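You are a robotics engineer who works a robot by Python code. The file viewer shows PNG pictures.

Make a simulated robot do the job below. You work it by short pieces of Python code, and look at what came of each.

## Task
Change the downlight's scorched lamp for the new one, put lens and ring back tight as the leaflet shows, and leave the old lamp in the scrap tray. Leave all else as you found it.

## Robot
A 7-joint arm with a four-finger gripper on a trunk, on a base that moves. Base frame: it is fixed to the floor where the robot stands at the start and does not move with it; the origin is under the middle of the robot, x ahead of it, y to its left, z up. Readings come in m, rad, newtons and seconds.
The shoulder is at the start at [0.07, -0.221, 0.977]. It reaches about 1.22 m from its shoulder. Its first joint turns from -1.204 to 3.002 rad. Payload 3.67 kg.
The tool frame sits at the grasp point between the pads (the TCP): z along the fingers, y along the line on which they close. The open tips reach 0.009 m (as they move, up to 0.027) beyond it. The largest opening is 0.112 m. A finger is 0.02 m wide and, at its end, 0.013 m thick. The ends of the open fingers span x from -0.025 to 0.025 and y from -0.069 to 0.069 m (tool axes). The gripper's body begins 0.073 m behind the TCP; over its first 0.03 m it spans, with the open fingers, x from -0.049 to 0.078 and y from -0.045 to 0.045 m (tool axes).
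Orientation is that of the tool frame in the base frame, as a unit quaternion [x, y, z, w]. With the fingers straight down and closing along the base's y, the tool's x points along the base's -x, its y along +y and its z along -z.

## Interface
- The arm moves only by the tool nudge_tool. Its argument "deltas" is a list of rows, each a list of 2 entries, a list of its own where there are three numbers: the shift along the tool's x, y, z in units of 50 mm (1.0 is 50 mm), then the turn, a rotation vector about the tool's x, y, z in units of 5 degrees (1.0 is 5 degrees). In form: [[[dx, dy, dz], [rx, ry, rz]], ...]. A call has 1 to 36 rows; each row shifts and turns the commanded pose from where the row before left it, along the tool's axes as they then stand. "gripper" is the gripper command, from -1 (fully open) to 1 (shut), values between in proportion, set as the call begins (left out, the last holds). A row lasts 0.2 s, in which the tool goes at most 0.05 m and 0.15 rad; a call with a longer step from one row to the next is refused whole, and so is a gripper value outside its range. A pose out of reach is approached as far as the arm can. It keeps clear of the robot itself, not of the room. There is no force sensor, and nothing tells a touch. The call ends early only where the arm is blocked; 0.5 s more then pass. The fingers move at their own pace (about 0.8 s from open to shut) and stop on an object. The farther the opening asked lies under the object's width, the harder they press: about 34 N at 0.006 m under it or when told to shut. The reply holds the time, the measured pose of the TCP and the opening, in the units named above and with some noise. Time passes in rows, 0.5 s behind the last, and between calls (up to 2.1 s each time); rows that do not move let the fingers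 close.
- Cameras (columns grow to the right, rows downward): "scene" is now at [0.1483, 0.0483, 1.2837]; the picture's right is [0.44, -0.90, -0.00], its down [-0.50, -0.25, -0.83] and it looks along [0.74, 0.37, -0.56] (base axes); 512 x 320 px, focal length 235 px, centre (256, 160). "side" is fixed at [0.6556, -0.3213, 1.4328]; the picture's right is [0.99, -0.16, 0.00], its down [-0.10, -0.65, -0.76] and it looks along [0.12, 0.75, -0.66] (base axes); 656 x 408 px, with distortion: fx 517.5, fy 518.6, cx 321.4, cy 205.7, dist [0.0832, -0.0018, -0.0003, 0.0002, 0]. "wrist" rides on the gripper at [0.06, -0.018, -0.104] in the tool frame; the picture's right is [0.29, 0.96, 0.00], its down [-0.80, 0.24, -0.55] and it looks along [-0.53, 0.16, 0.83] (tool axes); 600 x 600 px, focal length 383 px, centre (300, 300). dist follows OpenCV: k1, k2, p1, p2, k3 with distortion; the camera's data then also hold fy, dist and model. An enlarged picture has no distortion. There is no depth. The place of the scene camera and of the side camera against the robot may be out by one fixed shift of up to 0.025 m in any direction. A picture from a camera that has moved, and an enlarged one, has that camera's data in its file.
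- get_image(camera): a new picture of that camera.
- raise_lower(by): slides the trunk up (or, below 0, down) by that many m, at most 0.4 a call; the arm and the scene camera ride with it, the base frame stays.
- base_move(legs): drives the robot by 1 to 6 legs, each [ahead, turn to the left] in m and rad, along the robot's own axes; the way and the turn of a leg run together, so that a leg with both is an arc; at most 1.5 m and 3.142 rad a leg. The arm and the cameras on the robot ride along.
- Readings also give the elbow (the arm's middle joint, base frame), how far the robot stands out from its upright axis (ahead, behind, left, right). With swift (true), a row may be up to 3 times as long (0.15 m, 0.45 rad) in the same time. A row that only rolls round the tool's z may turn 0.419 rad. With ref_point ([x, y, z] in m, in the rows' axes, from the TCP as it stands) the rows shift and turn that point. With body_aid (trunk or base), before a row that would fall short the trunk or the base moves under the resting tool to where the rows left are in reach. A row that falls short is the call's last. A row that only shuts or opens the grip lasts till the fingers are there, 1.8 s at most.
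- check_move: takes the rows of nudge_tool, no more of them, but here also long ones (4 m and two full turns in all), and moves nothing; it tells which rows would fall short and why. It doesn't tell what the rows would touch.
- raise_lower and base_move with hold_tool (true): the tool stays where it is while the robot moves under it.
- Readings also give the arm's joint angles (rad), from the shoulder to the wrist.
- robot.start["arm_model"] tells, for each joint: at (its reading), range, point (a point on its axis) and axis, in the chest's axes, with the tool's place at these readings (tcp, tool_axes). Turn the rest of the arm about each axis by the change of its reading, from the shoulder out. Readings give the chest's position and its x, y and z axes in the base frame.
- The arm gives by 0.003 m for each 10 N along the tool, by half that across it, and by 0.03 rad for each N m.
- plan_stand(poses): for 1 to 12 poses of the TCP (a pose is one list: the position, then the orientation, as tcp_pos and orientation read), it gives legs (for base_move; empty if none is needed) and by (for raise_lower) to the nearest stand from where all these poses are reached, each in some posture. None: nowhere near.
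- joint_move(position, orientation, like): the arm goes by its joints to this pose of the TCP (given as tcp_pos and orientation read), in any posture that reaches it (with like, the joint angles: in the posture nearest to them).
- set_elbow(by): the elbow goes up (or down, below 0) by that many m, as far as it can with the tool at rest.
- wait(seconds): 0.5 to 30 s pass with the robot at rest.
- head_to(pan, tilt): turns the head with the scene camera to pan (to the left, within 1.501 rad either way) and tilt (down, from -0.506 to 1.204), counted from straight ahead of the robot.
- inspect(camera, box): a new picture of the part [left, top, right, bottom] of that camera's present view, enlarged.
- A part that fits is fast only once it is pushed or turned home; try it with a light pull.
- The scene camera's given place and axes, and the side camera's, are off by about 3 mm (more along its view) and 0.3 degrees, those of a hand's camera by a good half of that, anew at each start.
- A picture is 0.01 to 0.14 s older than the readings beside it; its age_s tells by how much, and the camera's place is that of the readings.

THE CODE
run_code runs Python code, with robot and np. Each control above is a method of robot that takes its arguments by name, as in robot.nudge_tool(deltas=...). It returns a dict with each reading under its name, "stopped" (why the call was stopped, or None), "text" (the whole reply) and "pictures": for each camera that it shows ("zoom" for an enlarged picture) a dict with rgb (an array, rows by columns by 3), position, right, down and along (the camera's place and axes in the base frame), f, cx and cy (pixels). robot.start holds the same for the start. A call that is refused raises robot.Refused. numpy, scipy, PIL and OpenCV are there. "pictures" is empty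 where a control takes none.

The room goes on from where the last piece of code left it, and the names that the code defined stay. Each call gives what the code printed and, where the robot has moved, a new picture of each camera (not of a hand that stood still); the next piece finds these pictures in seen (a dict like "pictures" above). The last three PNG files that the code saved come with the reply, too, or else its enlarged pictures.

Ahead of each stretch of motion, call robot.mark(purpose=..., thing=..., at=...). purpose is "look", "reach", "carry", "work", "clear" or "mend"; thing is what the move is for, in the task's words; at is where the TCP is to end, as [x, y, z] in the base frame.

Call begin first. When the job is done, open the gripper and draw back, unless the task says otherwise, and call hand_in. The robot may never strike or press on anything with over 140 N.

Request:
begin()

```text
The code runs in /workdir/runs/start0.
clock: 0.0
tcp_pos: [0.5714, 0.0949, 0.9914]
orientation: [0.0, 1.0, 0.0, 0.0]
width: 0.1119
joint angles: [2.836, -0.059, 0.623, 1.909, -0.161, -0.953, 0.707]
elbow: [0.2526, -0.1673, 1.4635]
trunk travel left (down, up): [-0.425, 0.415]
robot x, y, heading: [-0.0005, 0.0004, -0.002]
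stands out: [0.64, 0.28, 0.3, 0.3]
chest position: [-0.0003, -0.0003, 0.9766]
chest axes: [[1.0, 0.0, -0.0001], [0.0, 1.0, 0.0001], [0.0001, -0.0001, 1.0]]
head pan, tilt: [0.459, 0.59]
at 0 s; pictures: scene, wrist, side
```

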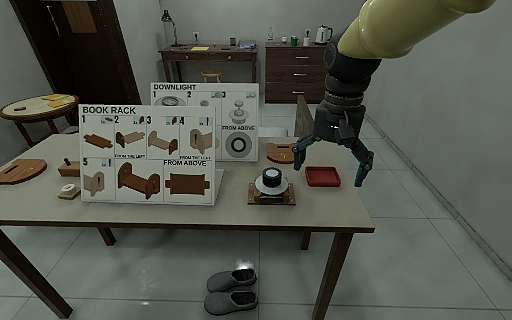

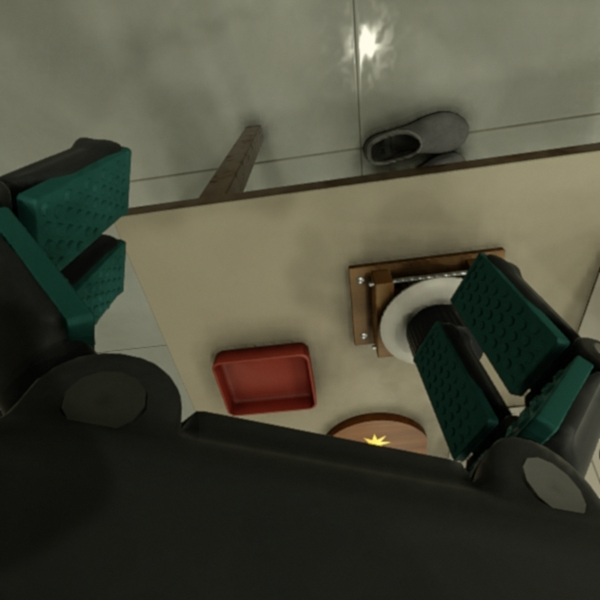

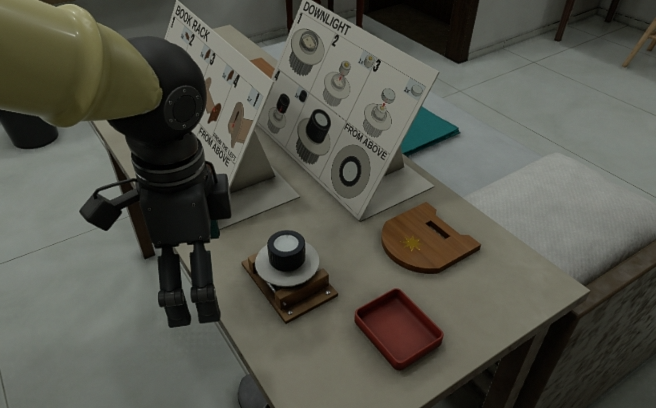

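```python
from PIL import Image
import cv2
print(robot.start.keys())
print(robot.start['arm_model'])
def save(p,n):
    Image.fromarray(p['rgb']).save(n)
r=robot.inspect(camera='side',box=[250,0,450,220]); save(r['pictures']['zoom'],'a.png'); print(r['text'])
r=robot.inspect(camera='side',box=[230,215,350,335]); save(r['pictures']['zoom'],'b.png')
r=robot.inspect(camera='scene',box=[140,75,270,170]); save(r['pictures']['zoom'],'c.png')
```

```text
dict_keys(['stopped', 'text', 'clock', 'tcp_pos', 'orientation', 'width', 'joint angles', 'elbow', 'trunk travel left (down, up)', 'robot x, y, heading', 'stands out', 'chest position', 'chest axes', 'head pan, tilt', 'pictures', 'arm_model'])
{'at': [2.83581, -0.05969, 0.62396, 1.91009, -0.1597, -0.95347, 0.70686], 'range': [[-1.15192, 2.96706], [-0.40143, 2.56563], [-2.56563, 2.56563], [0.03491, 2.51327], [-2.86234, 2.86234], [-2.00713, 2.00713], [-3.00197, 3.00197]], 'point': [[0.0699, -0.136, 0.0001], [0.0699, -0.2213, 0.0001], [0.1167, -0.212, 0.1486], [0.254, -0.1689, 0.485], [0.3689, -0.0783, 0.4255], [0.5712, 0.0946, 0.2366], [0.5712, 0.0946, 0.1816]], 'axis': [[0.0, -1.0, 0.0001], [0.9536, 0.0, -0.301], [0.3005, 0.0599, 0.9519], [-0.5717, 0.8102, 0.1295], [0.6199, 0.5299, -0.5787], [0.6499, -0.76, 0.0003], [0.0003, -0.0001, -1.0]], 'slides': [False, False, False, False, False, False, False], 'tcp': [0.5713, 0.0946, 0.0151], 'tool_axes': [[-1.0, -0.0006, -0.0003], [-0.0006, 1.0, -0.0001], [0.0003, -0.0001, -1.0]]}
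1.90 times; it has an f, cx and cy of its own
at 0 s; pictures: a.png, b.png, c.png
```

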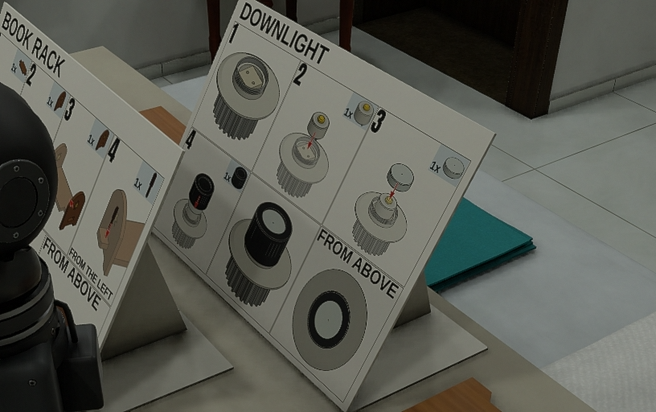

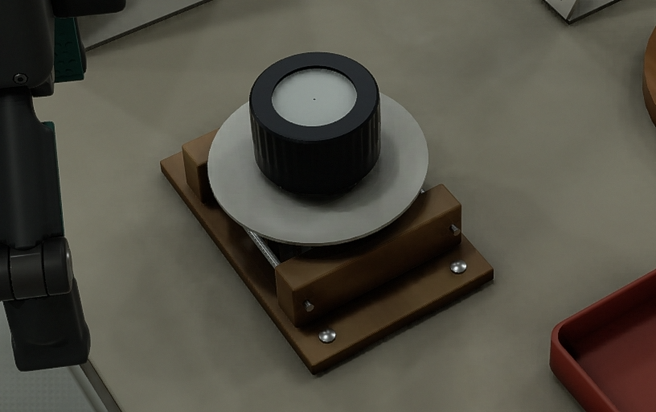

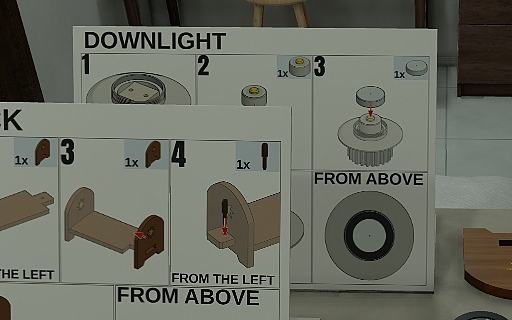

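```python
def zoom(cam,box,n=None):
    r=robot.inspect(camera=cam,box=box); p=r['pictures']['zoom']
    if n: save(p,n)
    return p
zoom('side',[280,20,340,85],'a.png')
zoom('side',[315,45,385,115],'b.png')
zoom('side',[355,70,430,145],'c.png')
```

```text
at 0 s; pictures: a.png, b.png, c.png
```

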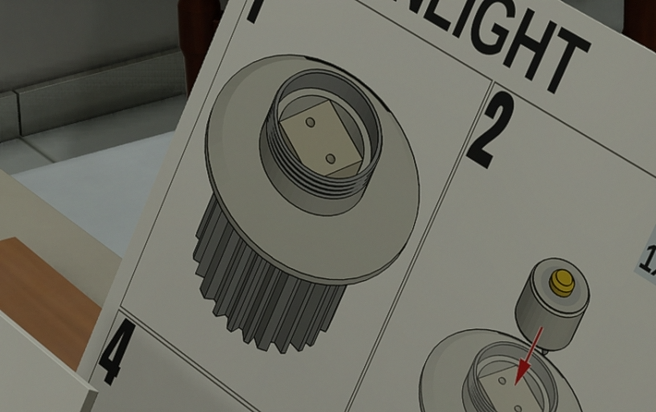

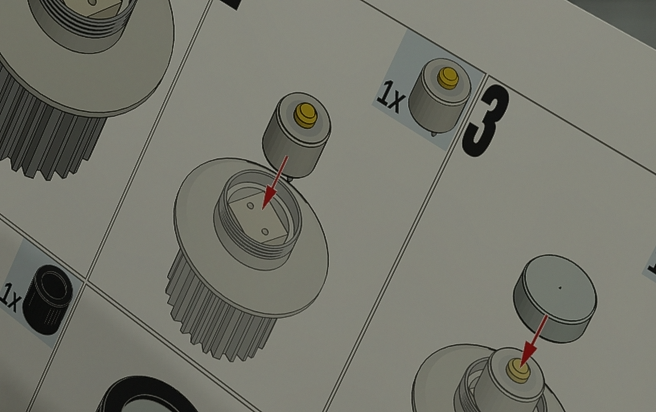

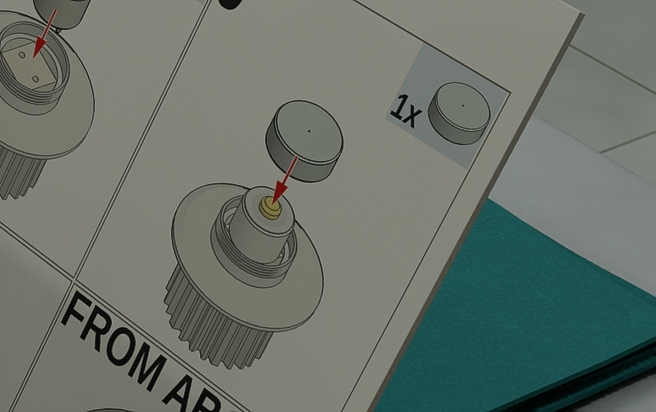

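```python
zoom('side',[260,75,340,165],'a.png')
zoom('scene',[0,130,130,215],'b.png')
zoom('scene',[230,130,360,215],'c.png')
```

```text
at 0 s; pictures: a.png, b.png, c.png
```

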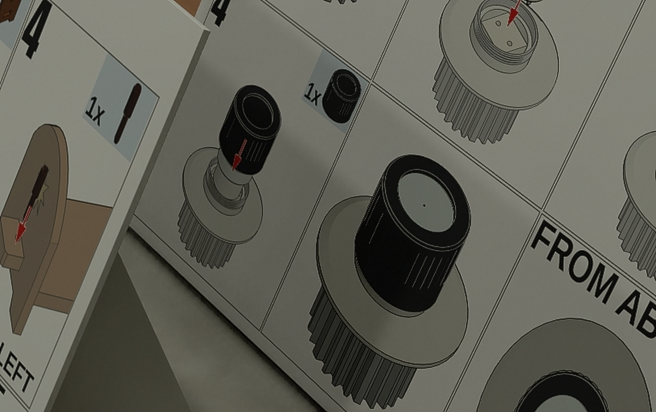

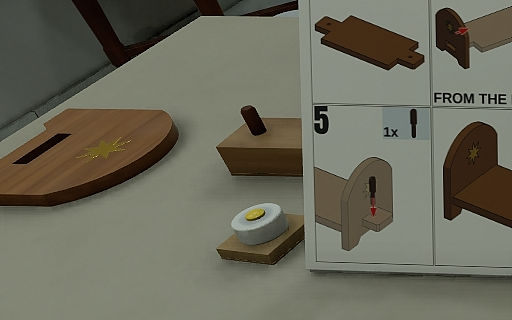

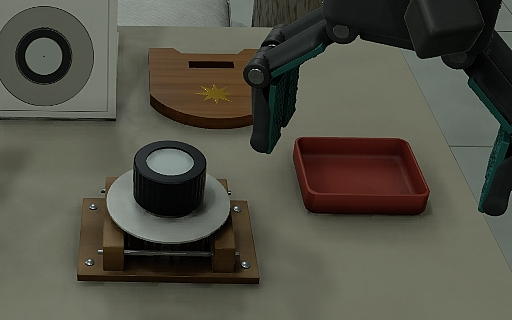

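```python
from scipy.spatial.transform import Rotation as R
np.set_printoptions(precision=4,suppress=True)
def ray(p,u,v):
    x=(u-p['cx'])/p['f']; y=(v-p['cy'])/p.get('fy',p['f'])
    if p.get('dist') is not None:
        xy=cv2.undistortPoints(np.array([[[x,y]]],float),np.eye(3),np.array(p['dist'],float))[0,0]; x,y=xy
    d=np.array(p['along'])+x*np.array(p['right'])+y*np.array(p['down'])
    return np.array(p['position'],float),d/np.linalg.norm(d)
def onz(p,u,v,z):
    o,d=ray(p,u,v); return o+d*(z-o[2])/d[2]
def tri(*obs):
    A=np.zeros((3,3));b=np.zeros(3);rs=[]
    for p,u,v in obs:
        o,d=ray(p,u,v);M=np.eye(3)-np.outer(d,d);A+=M;b+=M@o;rs.append((o,M))
    x=np.linalg.solve(A,b)
    return x,[float(np.linalg.norm(M@(x-o))) for o,M in rs]
def proj(p,X):
    X=np.atleast_2d(X)-np.array(p['position'])
    z=X@np.array(p['along']);x=X@np.array(p['right'])/z;y=X@np.array(p['down'])/z
    if p.get('dist') is not None:
        k1,k2,p1,p2,k3=p['dist'];r2=x*x+y*y;s=1+k1*r2+k2*r2*r2+k3*r2**3
        x,y=x*s+2*p1*x*y+p2*(r2+2*x*x),y*s+p1*(r2+2*y*y)+2*p2*x*y
    return np.stack([p['cx']+p['f']*x,p['cy']+p.get('fy',p['f'])*y],1)
S0=robot.start['pictures']
for k,p in S0.items(): print(k,{a:b for a,b in p.items() if a!='rgb'})
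zs=zoom('side',[230,215,350,335],'a.png')
zc=zoom('scene',[240,160,304,210],'b.png')
zw=zoom('wrist',[330,220,530,420],'c.png')
for p in (zs,zc,zw): print({a:b for a,b in p.items() if a!='rgb'},p['rgb'].shape)
```

```text
scene {'position': array([0.1483, 0.0483, 1.2837]), 'right': array([ 0.4429, -0.8966, -0.0002]), 'down': array([-0.4993, -0.2465, -0.8306]), 'along': array([ 0.7447,  0.368 , -0.5568]), 'f': 235.3, 'cx': 256.0, 'cy': 160.0, 'age_s': 0.025}
wrist {'position': array([0.5117, 0.0766, 1.0966]), 'right': array([-0.2897,  0.9571,  0.0002]), 'down': array([0.7969, 0.2411, 0.5539]), 'along': array([ 0.5301,  0.1605, -0.8325]), 'f': 382.8, 'cx': 300.0, 'cy': 300.0, 'age_s': 0.043}
side {'position': array([ 0.6556, -0.3213,  1.4328]), 'right': array([ 0.9876, -0.157 ,  0.    ]), 'down': array([-0.1029, -0.6471, -0.7554]), 'along': array([ 0.1186,  0.746 , -0.6553]), 'f': 517.5, 'cx': 321.4, 'cy': 205.7, 'fy': 518.6, 'dist': array([ 0.0832, -0.0018, -0.0003,  0.0002,  0.    ]), 'model': 'radial', 'age_s': 0.099}
{'position': array([ 0.6556, -0.3213,  1.4328]), 'right': array([ 0.9876, -0.157 ,  0.    ]), 'down': array([-0.1029, -0.6471, -0.7554]), 'along': array([ 0.1186,  0.746 , -0.6553]), 'f': 1788.6, 'cx': 436.0, 'cy': -32.1, 'age_s': 0.099} (412, 656, 3)
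{'position': array([0.1483, 0.0483, 1.2837]), 'right': array([ 0.4429, -0.8966, -0.0002]), 'down': array([-0.4993, -0.2465, -0.8306]), 'along': array([ 0.7447,  0.368 , -0.5568]), 'f': 1506.0, 'cx': 153.6, 'cy': 0.0, 'age_s': 0.025} (320, 512, 3)
{'position': array([0.5117, 0.0766, 1.0966]), 'right': array([-0.2897,  0.9571,  0.0002]), 'down': array([0.7969, 0.2411, 0.5539]), 'along': array([ 0.5301,  0.1605, -0.8325]), 'f': 1148.3, 'cx': -90.0, 'cy': 240.0, 'age_s': 0.043} (600, 600, 3)
at 0 s; pictures: a.png, b.png, c.png
```

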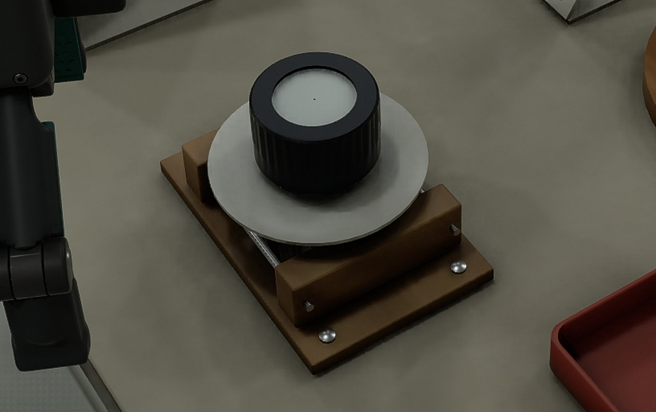

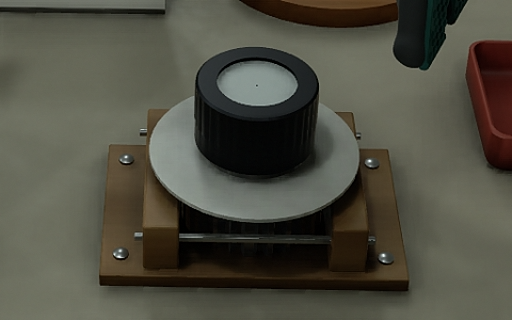

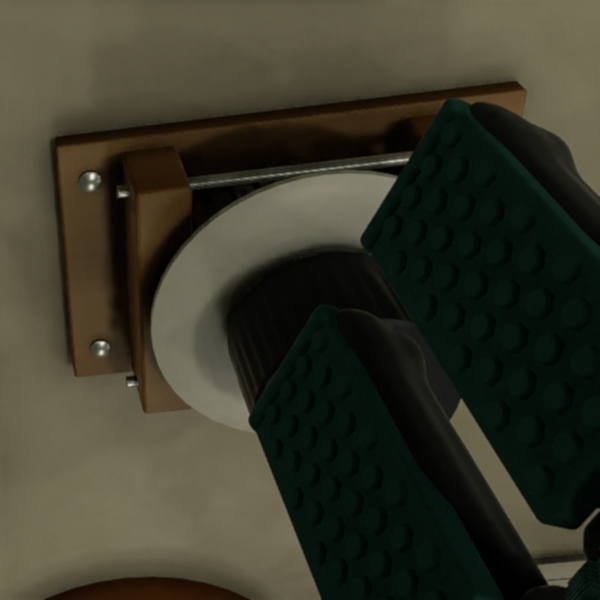

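```python
A=[((385,258),(327,336),(90,181)),((371,163),(458,267),(99,349)),((408,281),(312,367),(55,140)),((389,149),(494,269),(76,375))]
for c,s,w in A:
    x,e=tri((zc,*c),(zs,*s)); print('cs',x,np.round(e,4))
    o,d=ray(zw,*w); print('  wrist ray residual', (x-o)-d*((x-o)@d))
print('dot',tri((zc,257,86),(zs,314,99)))
print('left corner',tri((zc,99,277),(zs,161,159)))
x,_=tri((zc,99,277),(zs,161,159)); o,d=ray(zw,522,82); print((x-o)-d*((x-o)@d))
# gripper
zg=zoom('side',[130,240,260,340],'a.png')
zg2=zoom('scene',[280,110,390,200],'b.png')
tcp=np.array(robot.start['tcp_pos'])
tips=np.array([tcp+[sx*0.025,sy*0.056,-0.009] for sx in(-1,1) for sy in (-1,1)])
print(tips);print(proj(zg,tips));print(proj(zg2,tips))
```

```text
cs [0.6857 0.1879 0.768 ] [0.001 0.001]
  wrist ray residual [ 0.0041 -0.0029  0.0011]
cs [0.7517 0.2185 0.7676] [0.0012 0.0012]
  wrist ray residual [ 0.0036 -0.0026  0.0014]
cs [0.6772 0.1731 0.7663] [0.001 0.001]
  wrist ray residual [ 0.0054 -0.0018  0.0021]
cs [0.7683 0.2143 0.7671] [0.0017 0.0017]
  wrist ray residual [ 0.005  -0.0037  0.0022]
dot (array([0.6911, 0.2618, 0.8461]), [0.0018004912152468175, 0.001800491215246654])
left corner (array([0.6148, 0.3098, 0.7666]), [0.0026310090378839765, 0.0026310090378839344])
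[0.0059 0.0003 0.0019]
[[0.5464 0.0389 0.9824]
 [0.5464 0.1509 0.9824]
 [0.5964 0.0389 0.9824]
 [0.5964 0.1509 0.9824]]
[[206.5233 320.3508]
 [231.3645  14.6795]
 [403.5213 295.6274]
 [402.4299  -3.9876]]
[[310.686  275.5041]
 [115.7556 221.4656]
 [322.8007 226.2551]
 [140.4049 179.7125]]
at 0 s; pictures: a.png, b.png
```

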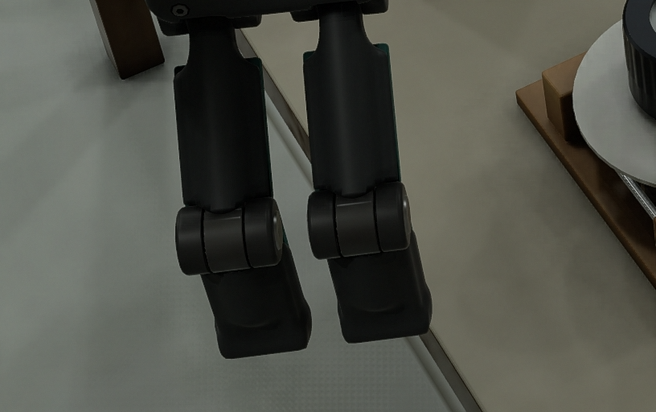

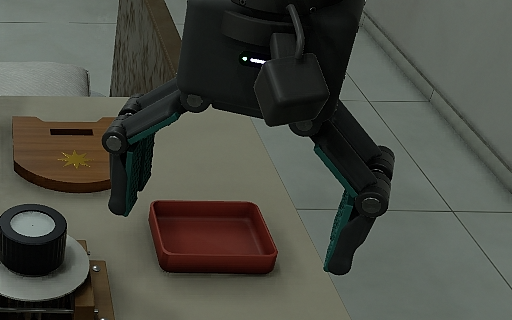

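```python
tips=np.array([tcp+[sx*0.025,-0.069,-0.009] for sx in(-1,1)])
print(proj(zg,tips),proj(zg2,tips))
zl=zoom('scene',[45,170,95,210],'a.png')
sc=S0['scene'];sd=S0['side']
zt=0.758
for n,uv in dict(fr=(374,228),fl=(0,220),br=(332,138),tray_fl=(308,186),tray_fr=(341,186),tray_bl=(306,173),leafBR_fl=(80,200),leafBR_fr=(215,206),leafDL_fr=(258,162),lampblock=(68,200),pegblock=(60,176)).items():
    print(n,onz(sc,*uv,zt))
for n,uv in dict(tablecorner=(589,290),tray1=(400,369),tray2=(443,340),tray3=(357,322),br1=(299,197),br2=(222,228),dl=(360,219),dl2=(434,186)).items():
    print(n,onz(sd,*uv,zt))
print(tri((sc,332,138),(sd,589,290)))
print(tri((sc,258,162),(sd,360,219)))
```

```text
[[203.1431 361.9436]
 [403.6695 336.3313]] [[335.5943 282.4092]
 [345.9461 232.1612]]
fr [ 0.6909 -0.0525  0.758 ]
fl [0.241  0.9245 0.758 ]
br [1.1734 0.1596 0.758 ]
tray_fl [0.7865 0.1639 0.758 ]
tray_fr [0.8368 0.062  0.758 ]
tray_bl [0.8558 0.1912 0.758 ]
leafBR_fl [0.3958 0.7992 0.758 ]
leafBR_fr [0.5649 0.3963 0.758 ]
leafDL_fr [0.8422 0.3823 0.758 ]
lampblock [0.3788 0.8336 0.758 ]
pegblock [0.4414 0.9898 0.758 ]
tablecorner [1.1789 0.1694 0.758 ]
tray1 [0.8336 0.073  0.758 ]
tray2 [0.9115 0.1107 0.758 ]
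tray3 [0.7893 0.1625 0.758 ]
br1 [0.7371 0.4806 0.758 ]
br2 [0.5821 0.413  0.758 ]
dl [0.8452 0.3966 0.758 ]
dl2 [1.0179 0.4716 0.758 ]
(array([1.1726, 0.162 , 0.7618]), [0.0039973226623679515, 0.003997322662367955])
(array([0.8416, 0.3845, 0.7629]), [0.004837098642908216, 0.00483709864290819])
at 0 s; pictures: a.png
```

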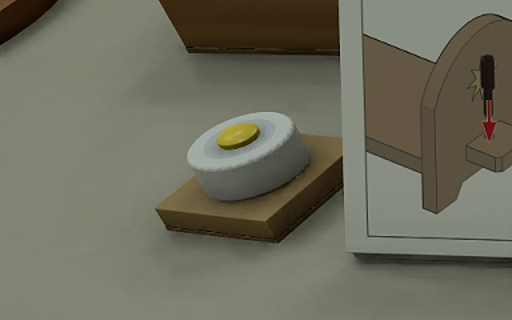

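```python
print({a:b for a,b in zl.items() if a!='rgb'})
zA=zoom('side',[250,0,450,220])
# leaflet corners in zA: TL(243,-5) TR(495,135) BR(347,411)
TR=tri((sc,258,83.5),(zA,495,135)); BR=tri((sc,258,161.5),(zA,347,411)); print(TR,BR)
TR=TR[0];BR=BR[0]
left=np.array([-0.418,0.908,0]); dn=(BR-TR); H=np.linalg.norm(dn); dn/=H
nrm=np.cross(left,dn)
def rect(cam,u0,u1,v0,v1,ppm,n):
    # u measured from right edge to the left
    us=np.arange(u1,u0,-1/ppm); vs=np.arange(v0,v1,1/ppm)
    U,V=np.meshgrid(us,vs); X=TR+U[...,None]*left+V[...,None]*dn
    c=proj(S0[cam],np.array([X[0,0],X[0,-1],X[-1,0],X[-1,-1]]))
    p=zoom(cam,[int(c[:,0].min()),max(0,int(c[:,1].min())),int(c[:,0].max())+1,int(c[:,1].max())+1])
    uv=proj(p,X.reshape(-1,3)).reshape(*U.shape,2).astype(np.float32)
    im=cv2.remap(p['rgb'],uv[...,0]-.5,uv[...,1]-.5,cv2.INTER_CUBIC)
    im=np.clip(im.astype(float)*1.6,0,255).astype(np.uint8)
    Image.fromarray(im).save(n)
print(H)
rect('side',0.14,0.30,0.02,0.18,5000,'a.png')
rect('side',0.28,0.44,0.02,0.18,5000,'b.png')
rect('side',0.0,0.16,0.02,0.18,5000,'c.png')
```

```text
{'position': array([0.1483, 0.0483, 1.2837]), 'right': array([ 0.4429, -0.8966, -0.0002]), 'down': array([-0.4993, -0.2465, -0.8306]), 'along': array([ 0.7447,  0.368 , -0.5568]), 'f': 1882.5, 'cx': 1744.0, 'cy': -80.0, 'age_s': 0.025}
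(array([0.9793, 0.4506, 1.0229]), [0.000889149036917959, 0.000889149036917913]) (array([0.8413, 0.3835, 0.7641]), [0.0032254531921386124, 0.0032254531921383418])
0.30089019963247415
at 0 s; pictures: a.png, b.png, c.png
```

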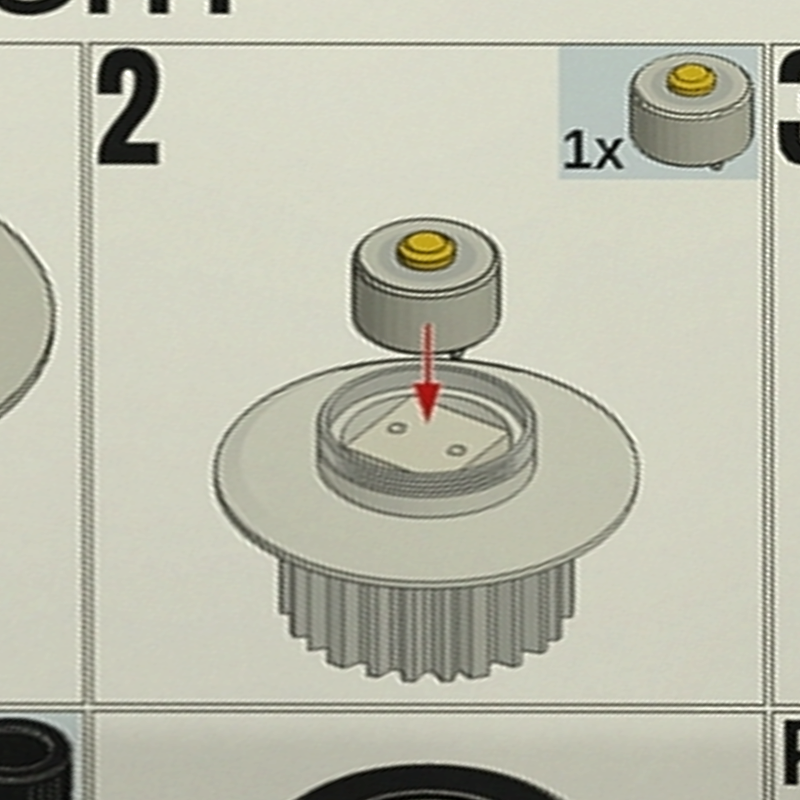

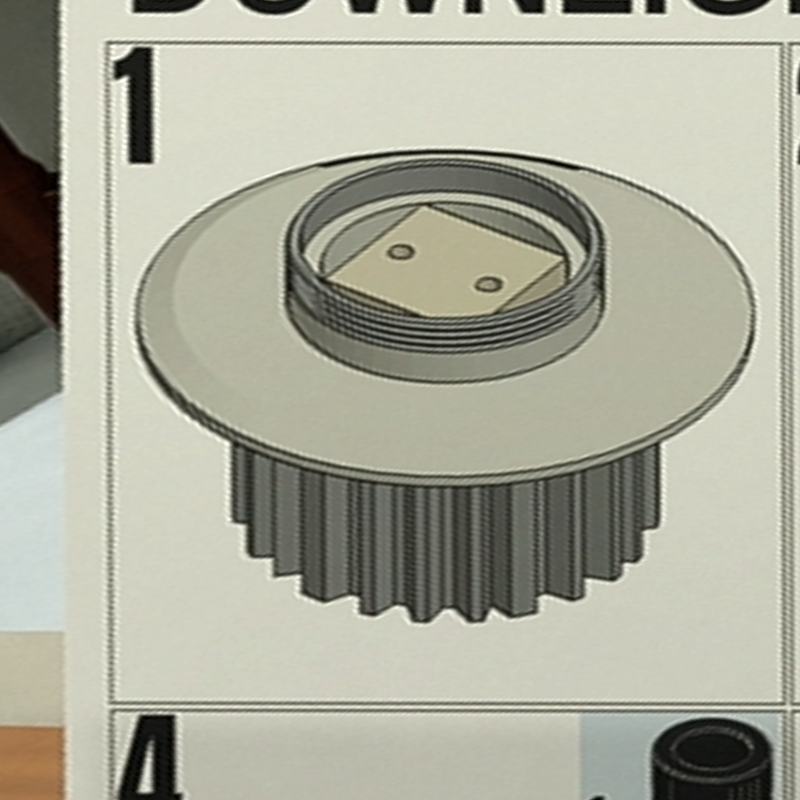

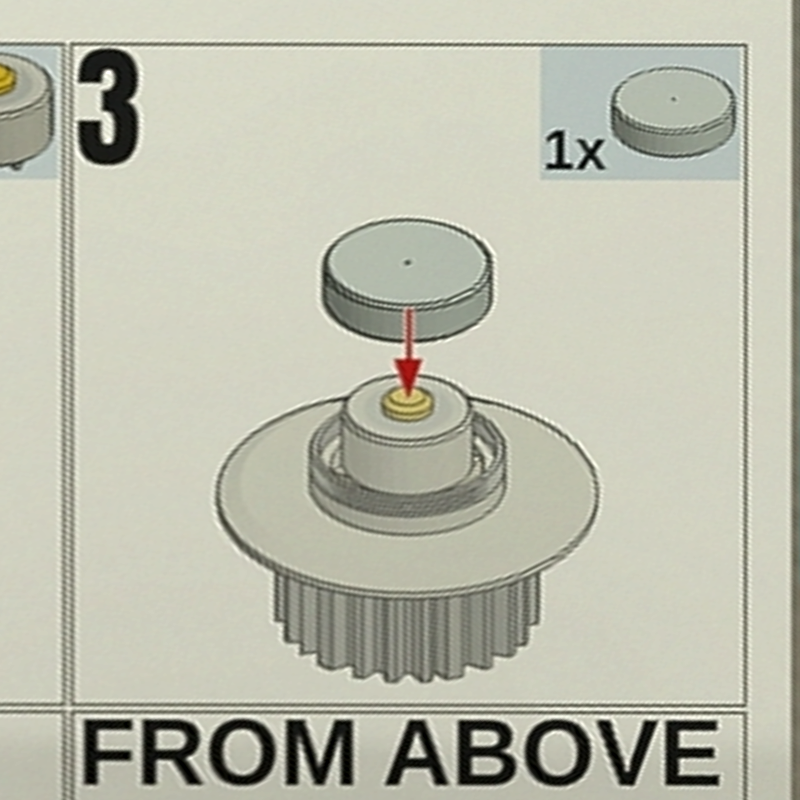

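```python
rect('side',0.14,0.30,0.15,0.31,5000,'a.png')
rect('side',0.28,0.44,0.15,0.31,5000,'b.png')
def circ(c,r,n=90):
    t=np.linspace(0,2*np.pi,n); return np.array(c)+r*np.stack([np.cos(t),np.sin(t),0*t],1)
def overlay(p,curves,n=None,k=2,gain=1.5,crop=None):
    im=cv2.resize(np.clip(p['rgb']*float(gain),0,255).astype(np.uint8),None,fx=k,fy=k,interpolation=cv2.INTER_CUBIC)
    cols=[(255,0,0),(0,255,0),(0,200,255),(255,255,0),(255,0,255)]
    for i,c in enumerate(curves):
        for u,v in proj(p,c)*k:
            if abs(u)<1e4 and abs(v)<1e4: cv2.circle(im,(int(u),int(v)),1,cols[i%5],-1)
    if crop: im=im[crop[1]*k:crop[3]*k,crop[0]*k:crop[2]*k]
    if n: Image.fromarray(im).save(n)
    return im
def fitcirc(obs,c0,r0):
    from scipy.optimize import least_squares
    def f(x):
        return [np.linalg.norm(onz(p,u,v,x[2])[:2]-x[:2])-x[3] for p,u,v in obs]
    s=least_squares(f,[*c0,r0]); return s.x,np.abs(s.fun).max()
print('flange',fitcirc([(zs,208,165),(zs,429,158),(zs,315,244),(zs,240,221),(zs,400,213),(zs,400,106),(zs,235,113),(zc,149,153),(zc,360,155),(zc,255,220),(zc,180,200),(zc,330,203),(zc,180,104),(zc,335,112)],(0.69,0.26,0.81),0.05))
print('ringtop',fitcirc([(zs,250,98),(zs,379,95),(zs,314,52),(zs,315,141),(zc,195,83),(zc,319,85),(zc,257,46),(zc,257,123)],(0.69,0.26,0.85),0.03))
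a=overlay(zs,[circ((0.691,0.262,0.849),0.03),circ((0.691,0.262,0.812),0.052)],k=1)
b=overlay(zc,[circ((0.691,0.262,0.849),0.03),circ((0.691,0.262,0.812),0.052)],k=1)
```

```text
flange (array([0.6913, 0.2621, 0.8057, 0.0522]), np.float64(0.0024893144056306604))
ringtop (array([0.6909, 0.263 , 0.8472, 0.0299]), np.float64(0.003480816144593245))
at 0 s; pictures: a.png, b.png
```

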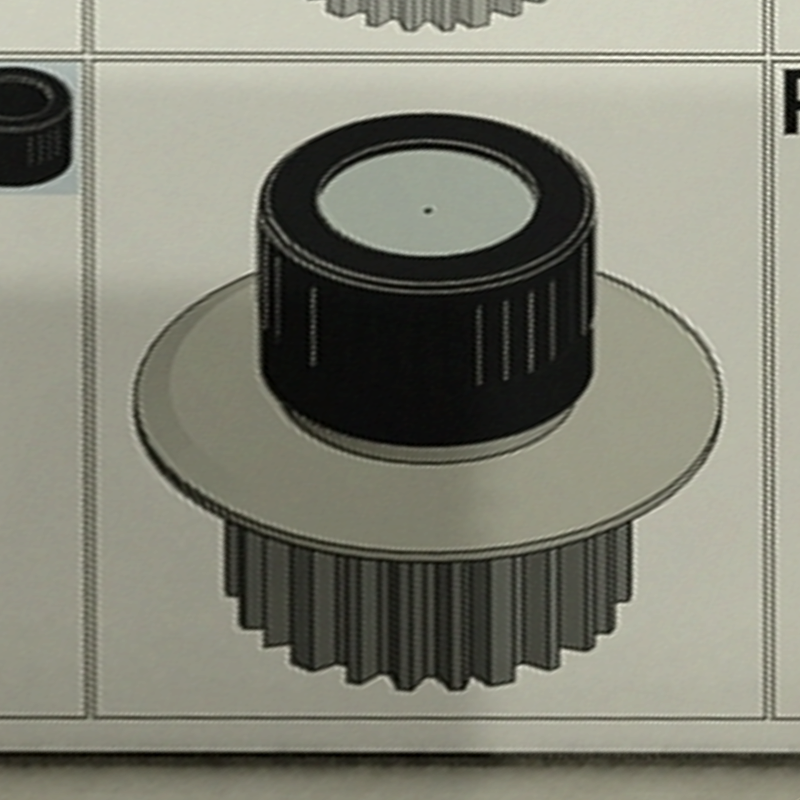

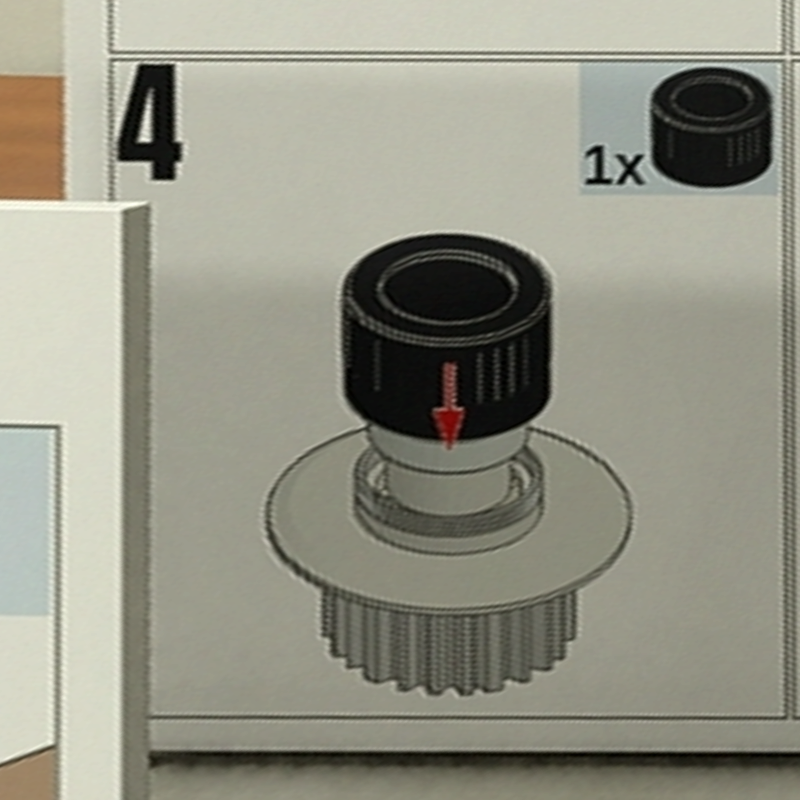

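```python
zt=0.761
for uv in [(277,241),(167,232)]: print('block bottom',onz(zl,*uv,zt))
for z in (0.769,0.772):
    for uv in [(270,223),(155,209),(343,140)]: print('block top',z,onz(zl,*uv,z))
print('leaf corner',onz(zl,347,254,zt))
for z in (0.785,0.79,0.795): 
    print(z,onz(zl,241,142,z),np.linalg.norm(onz(zl,188,158,z)-onz(zl,294,122,z)))
print('leaf top left', ray(sc,79,104.5))
r=robot.get_image(camera='wrist'); print(r['text'],r.keys())
def Rdown(yaw): return R.from_euler('z',yaw)*R.from_quat([0,1,0,0])
for yaw in (0,0.43,1.2,2.0):
    ps=[[0.685,0.265,0.85,*Rdown(0).as_quat()],[0.84,0.14,0.80,*Rdown(0).as_quat()],[0.38,0.83,0.80,*Rdown(yaw).as_quat()],[0.36,0.8,0.92,*Rdown(yaw).as_quat()]]
    print(yaw,robot.plan_stand(poses=[[float(a) for a in p] for p in ps])['text'])
print('slippers',onz(sc,206,310,0),onz(sc,256,305,0),onz(sc,256,272,0),'legs',onz(sc,68,318,0),onz(sc,318,320,0))
```

```text
block bottom [0.3837 0.8153 0.761 ]
block bottom [0.3673 0.8601 0.761 ]
block top 0.769 [0.3851 0.8165 0.769 ]
block top 0.769 [0.3696 0.8661 0.769 ]
block top 0.769 [0.4292 0.8407 0.769 ]
block top 0.772 [0.3837 0.812  0.772 ]
block top 0.772 [0.3683 0.8613 0.772 ]
block top 0.772 [0.4275 0.8361 0.772 ]
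leaf corner [0.3914 0.7831 0.761 ]
0.785 [0.4014 0.8519 0.785 ] 0.03593426541647817
0.79 [0.3989 0.8438 0.79  ] 0.035573986035923946
0.795 [0.3963 0.8358 0.795 ] 0.03521370665536972
leaf top left (array([0.1483, 0.0483, 1.2837]), array([ 0.4157,  0.8643, -0.2833]))
taken dict_keys(['stopped', 'text', 'taken', 'pictures'])
0 legs: [[0.0, -1.571], [-0.375, 0.0], [0.0, 1.571]]
by: 0.2
0.43 legs: [[0.0, -1.571], [-0.375, 0.0], [0.0, 1.571]]
by: 0.2
1.2 legs: [[0.0, -1.571], [-0.3, 0.0], [0.0, 1.833]]
by: 0.0
2.0 legs: [[0.0, -1.326], [-0.3092, 0.0], [0.0, 1.588]]
by: 0.0
slippers [ 0.541   0.5226 -0.    ] [0.6733 0.3079 0.    ] [0.8319 0.3863 0.    ] legs [0.2123 1.1068 0.    ] [0.7456 0.0073 0.    ]
at 0 s; pictures: scene, wrist, side
```

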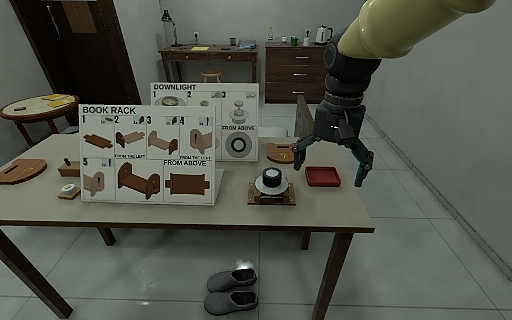

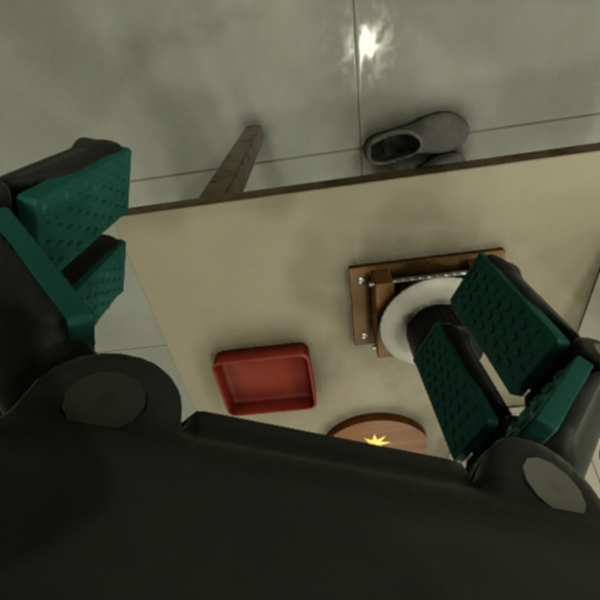

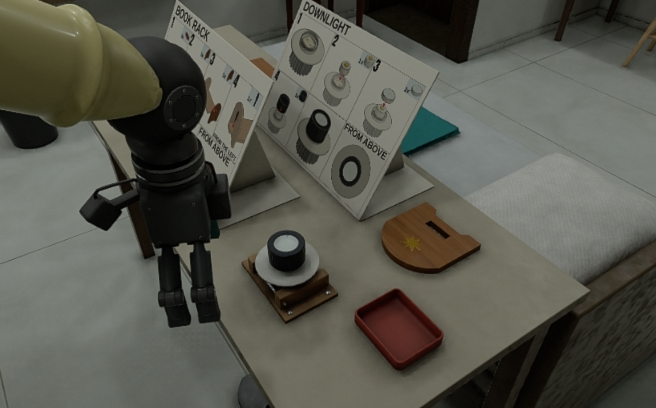

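```python
CMD={'p':np.array([0.5713,0.0948,0.9915]),'R':Rdown(0)}
LOG=[]
def G(w): return float(np.clip(1-2*w/0.112,-1,1))
def yaw_of(Rm): 
    x=Rm.apply([0,1,0]); return np.arctan2(-x[0],x[1])
def mkrows(poses):
    p,Rm=CMD['p'].copy(),CMD['R']; rows=[]
    for q,Q in poses:
        rows.append([(Rm.inv().apply(q-p)/0.05).tolist(),((Rm.inv()*Q).as_rotvec()/np.radians(5)).tolist()]); p,Rm=np.array(q,float),Q
    return rows
def report(r,tag=''):
    p=np.array(r['tcp_pos']);Q=R.from_quat(r['orientation'])
    e=(Q*CMD['R'].inv()).as_rotvec()
    print(tag,'t',r['clock'],'tcp',p,'err mm',np.round((p-CMD['p'])*1000,1),'rot err',np.round(e,4),'w',r['width'],'q',np.round(r['joint angles'],2),'STOP: '+str(r['stopped']) if r['stopped'] else '')
    LOG.append((tag,r,CMD['p'].copy(),CMD['R']))
def run(poses,grip=None,tag=''):
    r=None
    for i in range(0,len(poses),36):
        ch=poses[i:i+36]; kw={} if grip is None else {'gripper':grip}
        r=robot.nudge_tool(deltas=mkrows(ch),**kw)
        CMD['p'],CMD['R']=np.array(ch[-1][0],float),ch[-1][1]
        report(r,tag)
        if r['stopped']: print(r['text']); break
    return r
def prof(n):
    if n<=2: return np.arange(1,n+1)/n
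    v=np.ones(n); k=min(2,n//3)
    for i in range(k): v[i]=v[-1-i]=(i+1)/(k+1)
    return np.cumsum(v)/v.sum()
def path(pts,dyaw=0.0,Rend=None,v=0.04,w=0.14,smooth=True,rot_span=(0,1)):
    from scipy.interpolate import PchipInterpolator
    P=np.vstack([CMD['p']]+[np.array(q,float) for q in pts]); d=np.r_[0,np.cumsum(np.linalg.norm(np.diff(P,axis=0),axis=1)+1e-9)]
    f=PchipInterpolator(d,P); ss=np.linspace(0,d[-1],400); PP=f(ss); al=np.r_[0,np.cumsum(np.linalg.norm(np.diff(PP,axis=0),axis=1)+1e-12)]
    rv=np.array([0,0,dyaw]) if Rend is None else (Rend*CMD['R'].inv()).as_rotvec()
    for n in range(1,200):
        s=prof(n); a=np.clip((s-rot_span[0])/(rot_span[1]-rot_span[0]),0,1)
        if np.diff(np.r_[0,s]).max()*al[-1]<=v and np.diff(np.r_[0,a]).max()*np.linalg.norm(rv)<=w: break
    return [(f(np.interp(si*al[-1],al,ss)),R.from_rotvec(rv*ai)*CMD['R']) for si,ai in zip(s,a)]
def hold(n=1): return [(CMD['p'].copy(),CMD['R'])]*n
ps=path([[0.675,0.25,0.935],[0.685,0.265,0.90]],dyaw=-1.95)
print(len(ps),robot.check_move(deltas=mkrows(ps))['text'])
robot.mark(purpose='reach',thing='ring',at=[0.685,0.265,0.843])
r=run(ps,grip=G(0.09),tag='hover'); print(r['text'])
```

```text
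16 every row is in reach
hover t 3.7 tcp [0.686  0.2648 0.9014] err mm [ 1.  -0.2  1.4] rot err [-0.0011  0.0017  0.0038] w 0.09 q [ 2.44 -0.26  0.74  1.45 -0.34 -1.03  2.85] 
clock: 3.7
tcp_pos: [0.686, 0.2648, 0.9014]
orientation: [0.827, 0.563, -0.001, 0.0]
width: 0.09
joint angles: [2.443, -0.257, 0.735, 1.452, -0.342, -1.03, 2.852]
elbow: [0.4105, -0.0643, 1.3386]
joints allow a turn about the tool's z of: [0.0, -6.283]
trunk travel left (down, up): [-0.425, 0.415]
robot x, y, heading: [-0.0005, 0.0004, -0.002]
stands out: [0.755, 0.28, 0.352, 0.304]
chest position: [-0.0003, -0.0004, 0.9763]
chest axes: [[1.0, 0.0, -0.0001], [0.0, 1.0, 0.0002], [0.0001, -0.0002, 1.0]]
head pan, tilt: [0.459, 0.59]
at 4 s; pictures: scene, wrist, side
```

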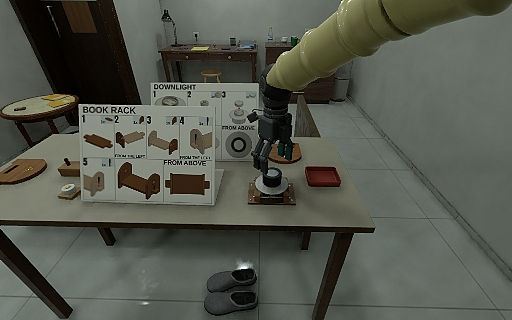

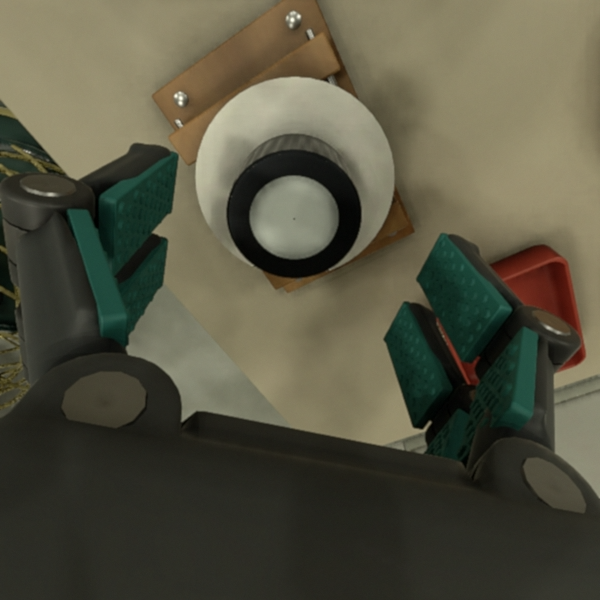

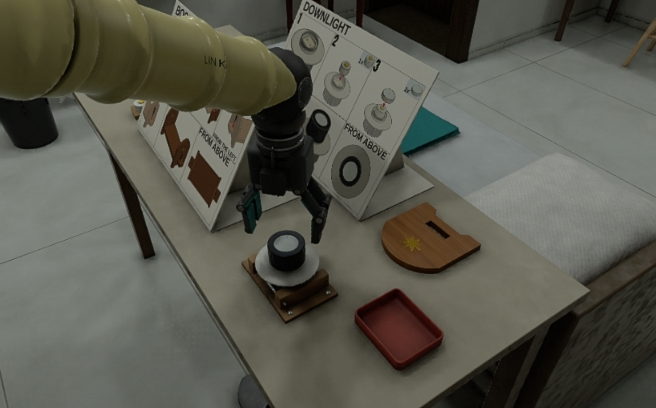

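```python
W1=zoom('wrist',[130,0,430,300],'a.png'); R1=r
from scipy.ndimage import map_coordinates, gaussian_filter
from scipy.optimize import least_squares
def edgepts(p,c,r,dr=0.003,sign=1,angs=None,ch=None,minc=8):
    g=p['rgb'].astype(float); g=g.mean(2) if ch is None else g@np.array(ch); g=gaussian_filter(g,0.8)
    out=[]
    for a in (np.linspace(0,2*np.pi,120,endpoint=False) if angs is None else angs):
        rr=np.linspace(r-dr,r+dr,121); X=np.array(c)+rr[:,None]*np.array([np.cos(a),np.sin(a),0]); uv=proj(p,X)
        if uv.min()<2 or uv[:,0].max()>g.shape[1]-2 or uv[:,1].max()>g.shape[0]-2: continue
        s=map_coordinates(g,[uv[:,1]-.5,uv[:,0]-.5],order=1); d=np.gradient(gaussian_filter(s,2))/np.linalg.norm(uv[1]-uv[0])
        d=np.abs(d) if sign==0 else d*sign
        i=d.argmax()
        if d[i]>minc and 2<i<118: out.append(uv[i])
    return np.array(out)
def fitc(p,pts,c0,r0,fix='z'):
    rays=np.array([ray(p,*q)[1] for q in pts]);o=np.array(p['position'])
    def f(x):
        z,r=(c0[2],x[2]) if fix=='z' else (x[2],r0)
        X=o+rays*((z-o[2])/rays[:,2])[:,None]; return np.linalg.norm(X[:,:2]-x[:2],axis=1)-r
    s=least_squares(f,[c0[0],c0[1],r0 if fix=='z' else c0[2]],loss='cauchy',f_scale=0.0002,x_scale=0.001)
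    return s.x,float(np.median(np.abs(s.fun))),len(pts)
for z in (0.842,0.846,0.85): print(z,onz(W1,328,436,z))
print(tri((W1,328,436),(zs,314,99)),tri((W1,328,436),(zc,257,86)))
for nm,a,b in (('corner fr',(567,463),(55,140)),):
    print(nm,tri((W1,*a),(zw,*b)))
zs2=zoom('side',[230,170,350,300],'b.png')
zc2=zoom('scene',[235,130,310,200],'c.png')
```

```text
0.842 [0.6825 0.2627 0.842 ]
0.846 [0.6827 0.2642 0.846 ]
0.85 [0.6829 0.2658 0.85  ]
(array([0.6872, 0.2642, 0.8466]), [0.004489270601147262, 0.004489270601147126]) (array([0.6845, 0.2617, 0.8473]), [0.0033890398040592883, 0.003389039804059276])
corner fr (array([0.7461, 0.1935, 0.6862]), [0.03414873531005773, 0.034148735310057646])
at 4 s; pictures: a.png, b.png, c.png
```

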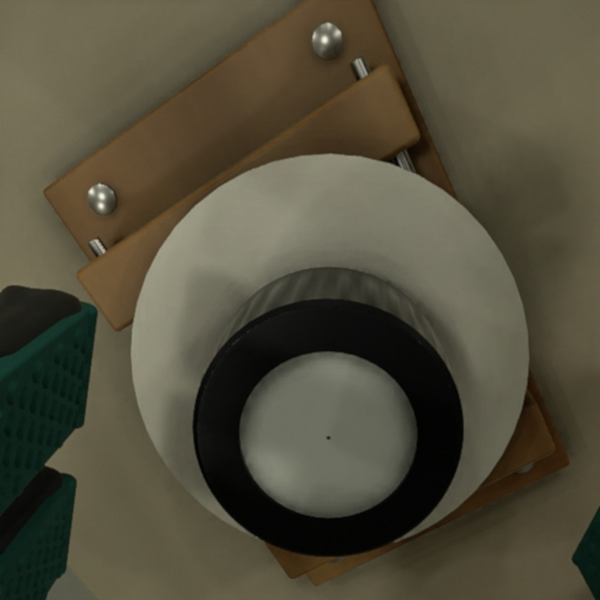

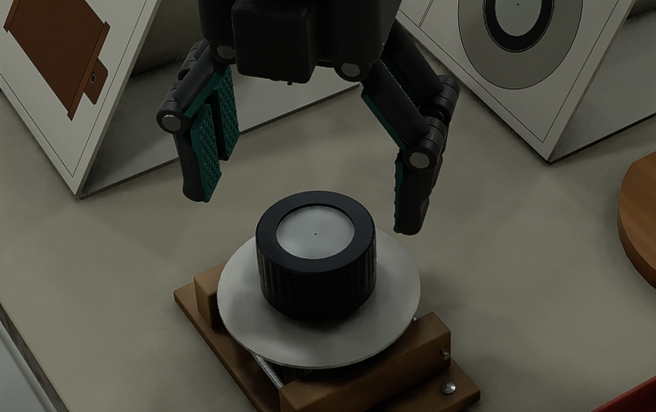

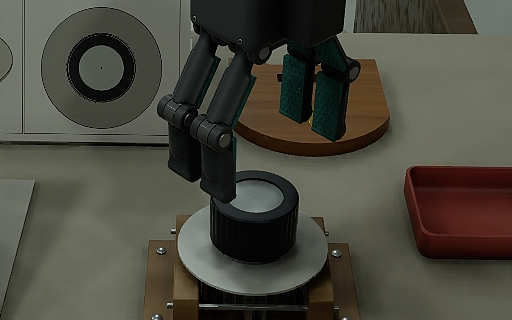

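```python
FL=zoom('wrist',[90,140,240,290],'a.png'); FR=zoom('wrist',[350,220,500,370],'b.png')
def totool(p,r):
    Q=R.from_quat(r['orientation']).inv(); q=dict(p)
    q['position']=Q.apply(np.array(p['position'])-np.array(r['tcp_pos']))
    for k in ('right','down','along'): q[k]=Q.apply(p[k])
    return q
t=totool(W1,R1); print({k:t[k] for k in ('position','right','down','along')})
t=totool(S0['wrist'],robot.start); print({k:t[k] for k in ('position','right','down','along')})
pts=edgepts(W1,(0.6827,0.264,0.846),0.0195,sign=-1); print(fitc(W1,pts,(0.6827,0.264,0.846),0.0195))
pts=edgepts(W1,(0.6827,0.264,0.846),0.03,sign=1); print(fitc(W1,pts,(0.6827,0.264,0.846),0.03))
pts=edgepts(W1,(0.6827,0.264,0.805),0.052,sign=-1,minc=4); 
for z in (0.802,0.805,0.808): print(z,fitc(W1,pts,(0.6827,0.264,z),0.052))
```

```text
{'position': array([ 0.0592, -0.0188, -0.1039]), 'right': array([ 0.2872,  0.9579, -0.0027]), 'down': array([-0.7979,  0.2376, -0.5539]), 'along': array([-0.53  ,  0.1612,  0.8325])}
{'position': array([ 0.0597, -0.0183, -0.1052]), 'right': array([ 0.2897,  0.9571, -0.0002]), 'down': array([-0.7969,  0.2411, -0.5539]), 'along': array([-0.5301,  0.1605,  0.8325])}
(array([0.6827, 0.2633, 0.0193]), 7.941511623834989e-05, 120)
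(array([0.6827, 0.2632, 0.0296]), 2.393877427945071e-05, 119)
0.802 (array([0.6826, 0.2621, 0.0528]), 3.9363531849540695e-05, 102)
0.805 (array([0.6827, 0.263 , 0.0521]), 3.878234952900059e-05, 102)
0.808 (array([0.6828, 0.264 , 0.0513]), 3.820117928366243e-05, 102)
at 4 s; pictures: a.png, b.png
```

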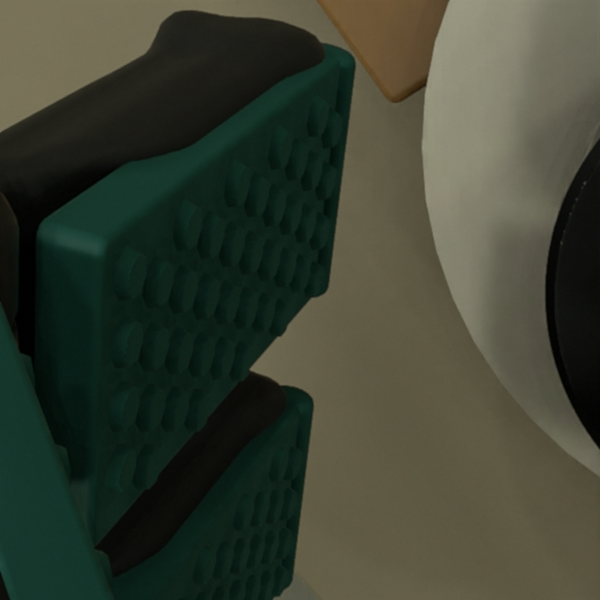

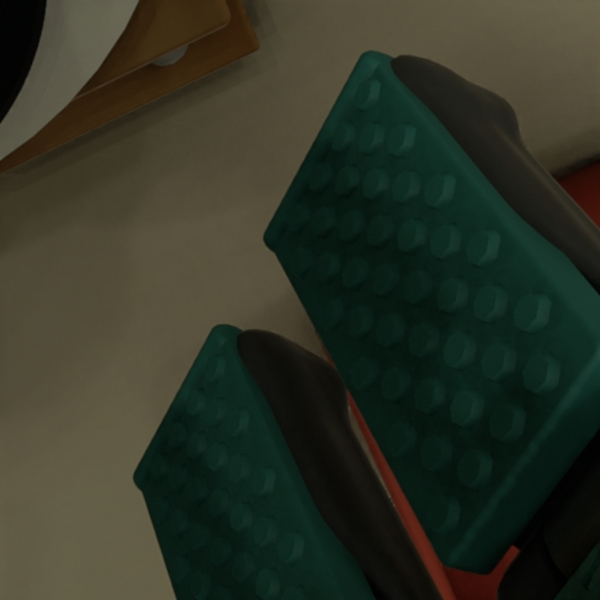

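```python
for i in range(4):
    p=robot.inspect(camera='wrist',box=[0,0,600,600])['pictures']['zoom']; print(p['position'],p['along'],p['right'],p['age_s'])
print(repr(p['position'].tolist()),p['along'].tolist())
# nominal camera in tool frame
def camnom():
    al=np.array([-0.5301,0.1605,0.8325]); rt=np.array([0.2897,0.9571,0]); al/=np.linalg.norm(al); rt-=al*(rt@al); rt/=np.linalg.norm(rt)
    return np.array([0.0597,-0.0181,-0.1045]),np.stack([rt,np.cross(al,rt),al],1)
CP,CR=camnom()
def intool(p,dp=np.zeros(3)):
    q=dict(p); q['position']=CP+dp; q['right'],q['down'],q['along']=CR.T; return q
L=[(357,50),(329,294),(315,392),(292,590)]; Rr=[(367,48),(262,240),(218,323),(132,480)]
for p,pts,sy in ((FL,L,-1),(FR,Rr,1)):
    for uv in pts:
        o,d=ray(intool(p),*uv); print(sy,[o+d*(sy*h-o[1])/d[1] for h in (0.045,0.046)])
```

```text
[0.6904 0.3269 1.0052] [-0.0457 -0.5531 -0.8318] [ 0.9965 -0.084   0.0011] 0.037
[0.6904 0.3269 1.0052] [-0.0457 -0.5531 -0.8318] [ 0.9965 -0.084   0.0011] 0.037
[0.6904 0.3269 1.0052] [-0.0457 -0.5531 -0.8318] [ 0.9965 -0.084   0.0011] 0.037
[0.6904 0.3269 1.0052] [-0.0457 -0.5531 -0.8318] [ 0.9965 -0.084   0.0011] 0.037
[0.6904, 0.3269, 1.0052] [-0.0457, -0.5531, -0.8318]
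-1 [array([ 0.0236, -0.045 ,  0.0156]), array([ 0.0223, -0.046 ,  0.02  ])]
-1 [array([ 0.0034, -0.045 ,  0.0162]), array([ 0.0013, -0.046 ,  0.0207])]
-1 [array([-0.0054, -0.045 ,  0.0155]), array([-0.0078, -0.046 ,  0.02  ])]
-1 [array([-0.0264, -0.045 ,  0.016 ]), array([-0.0296, -0.046 ,  0.0205])]
1 [array([0.0221, 0.045 , 0.0199]), array([0.0215, 0.046 , 0.0219])]
1 [array([0.0018, 0.045 , 0.02  ]), array([0.0008, 0.046 , 0.0219])]
1 [array([-0.0079,  0.045 ,  0.0197]), array([-0.009 ,  0.046 ,  0.0217])]
1 [array([-0.0286,  0.045 ,  0.0198]), array([-0.03  ,  0.046 ,  0.0218])]
at 4 s; pictures: 038_zoom.png, 039_zoom.png, 040_zoom.png
```

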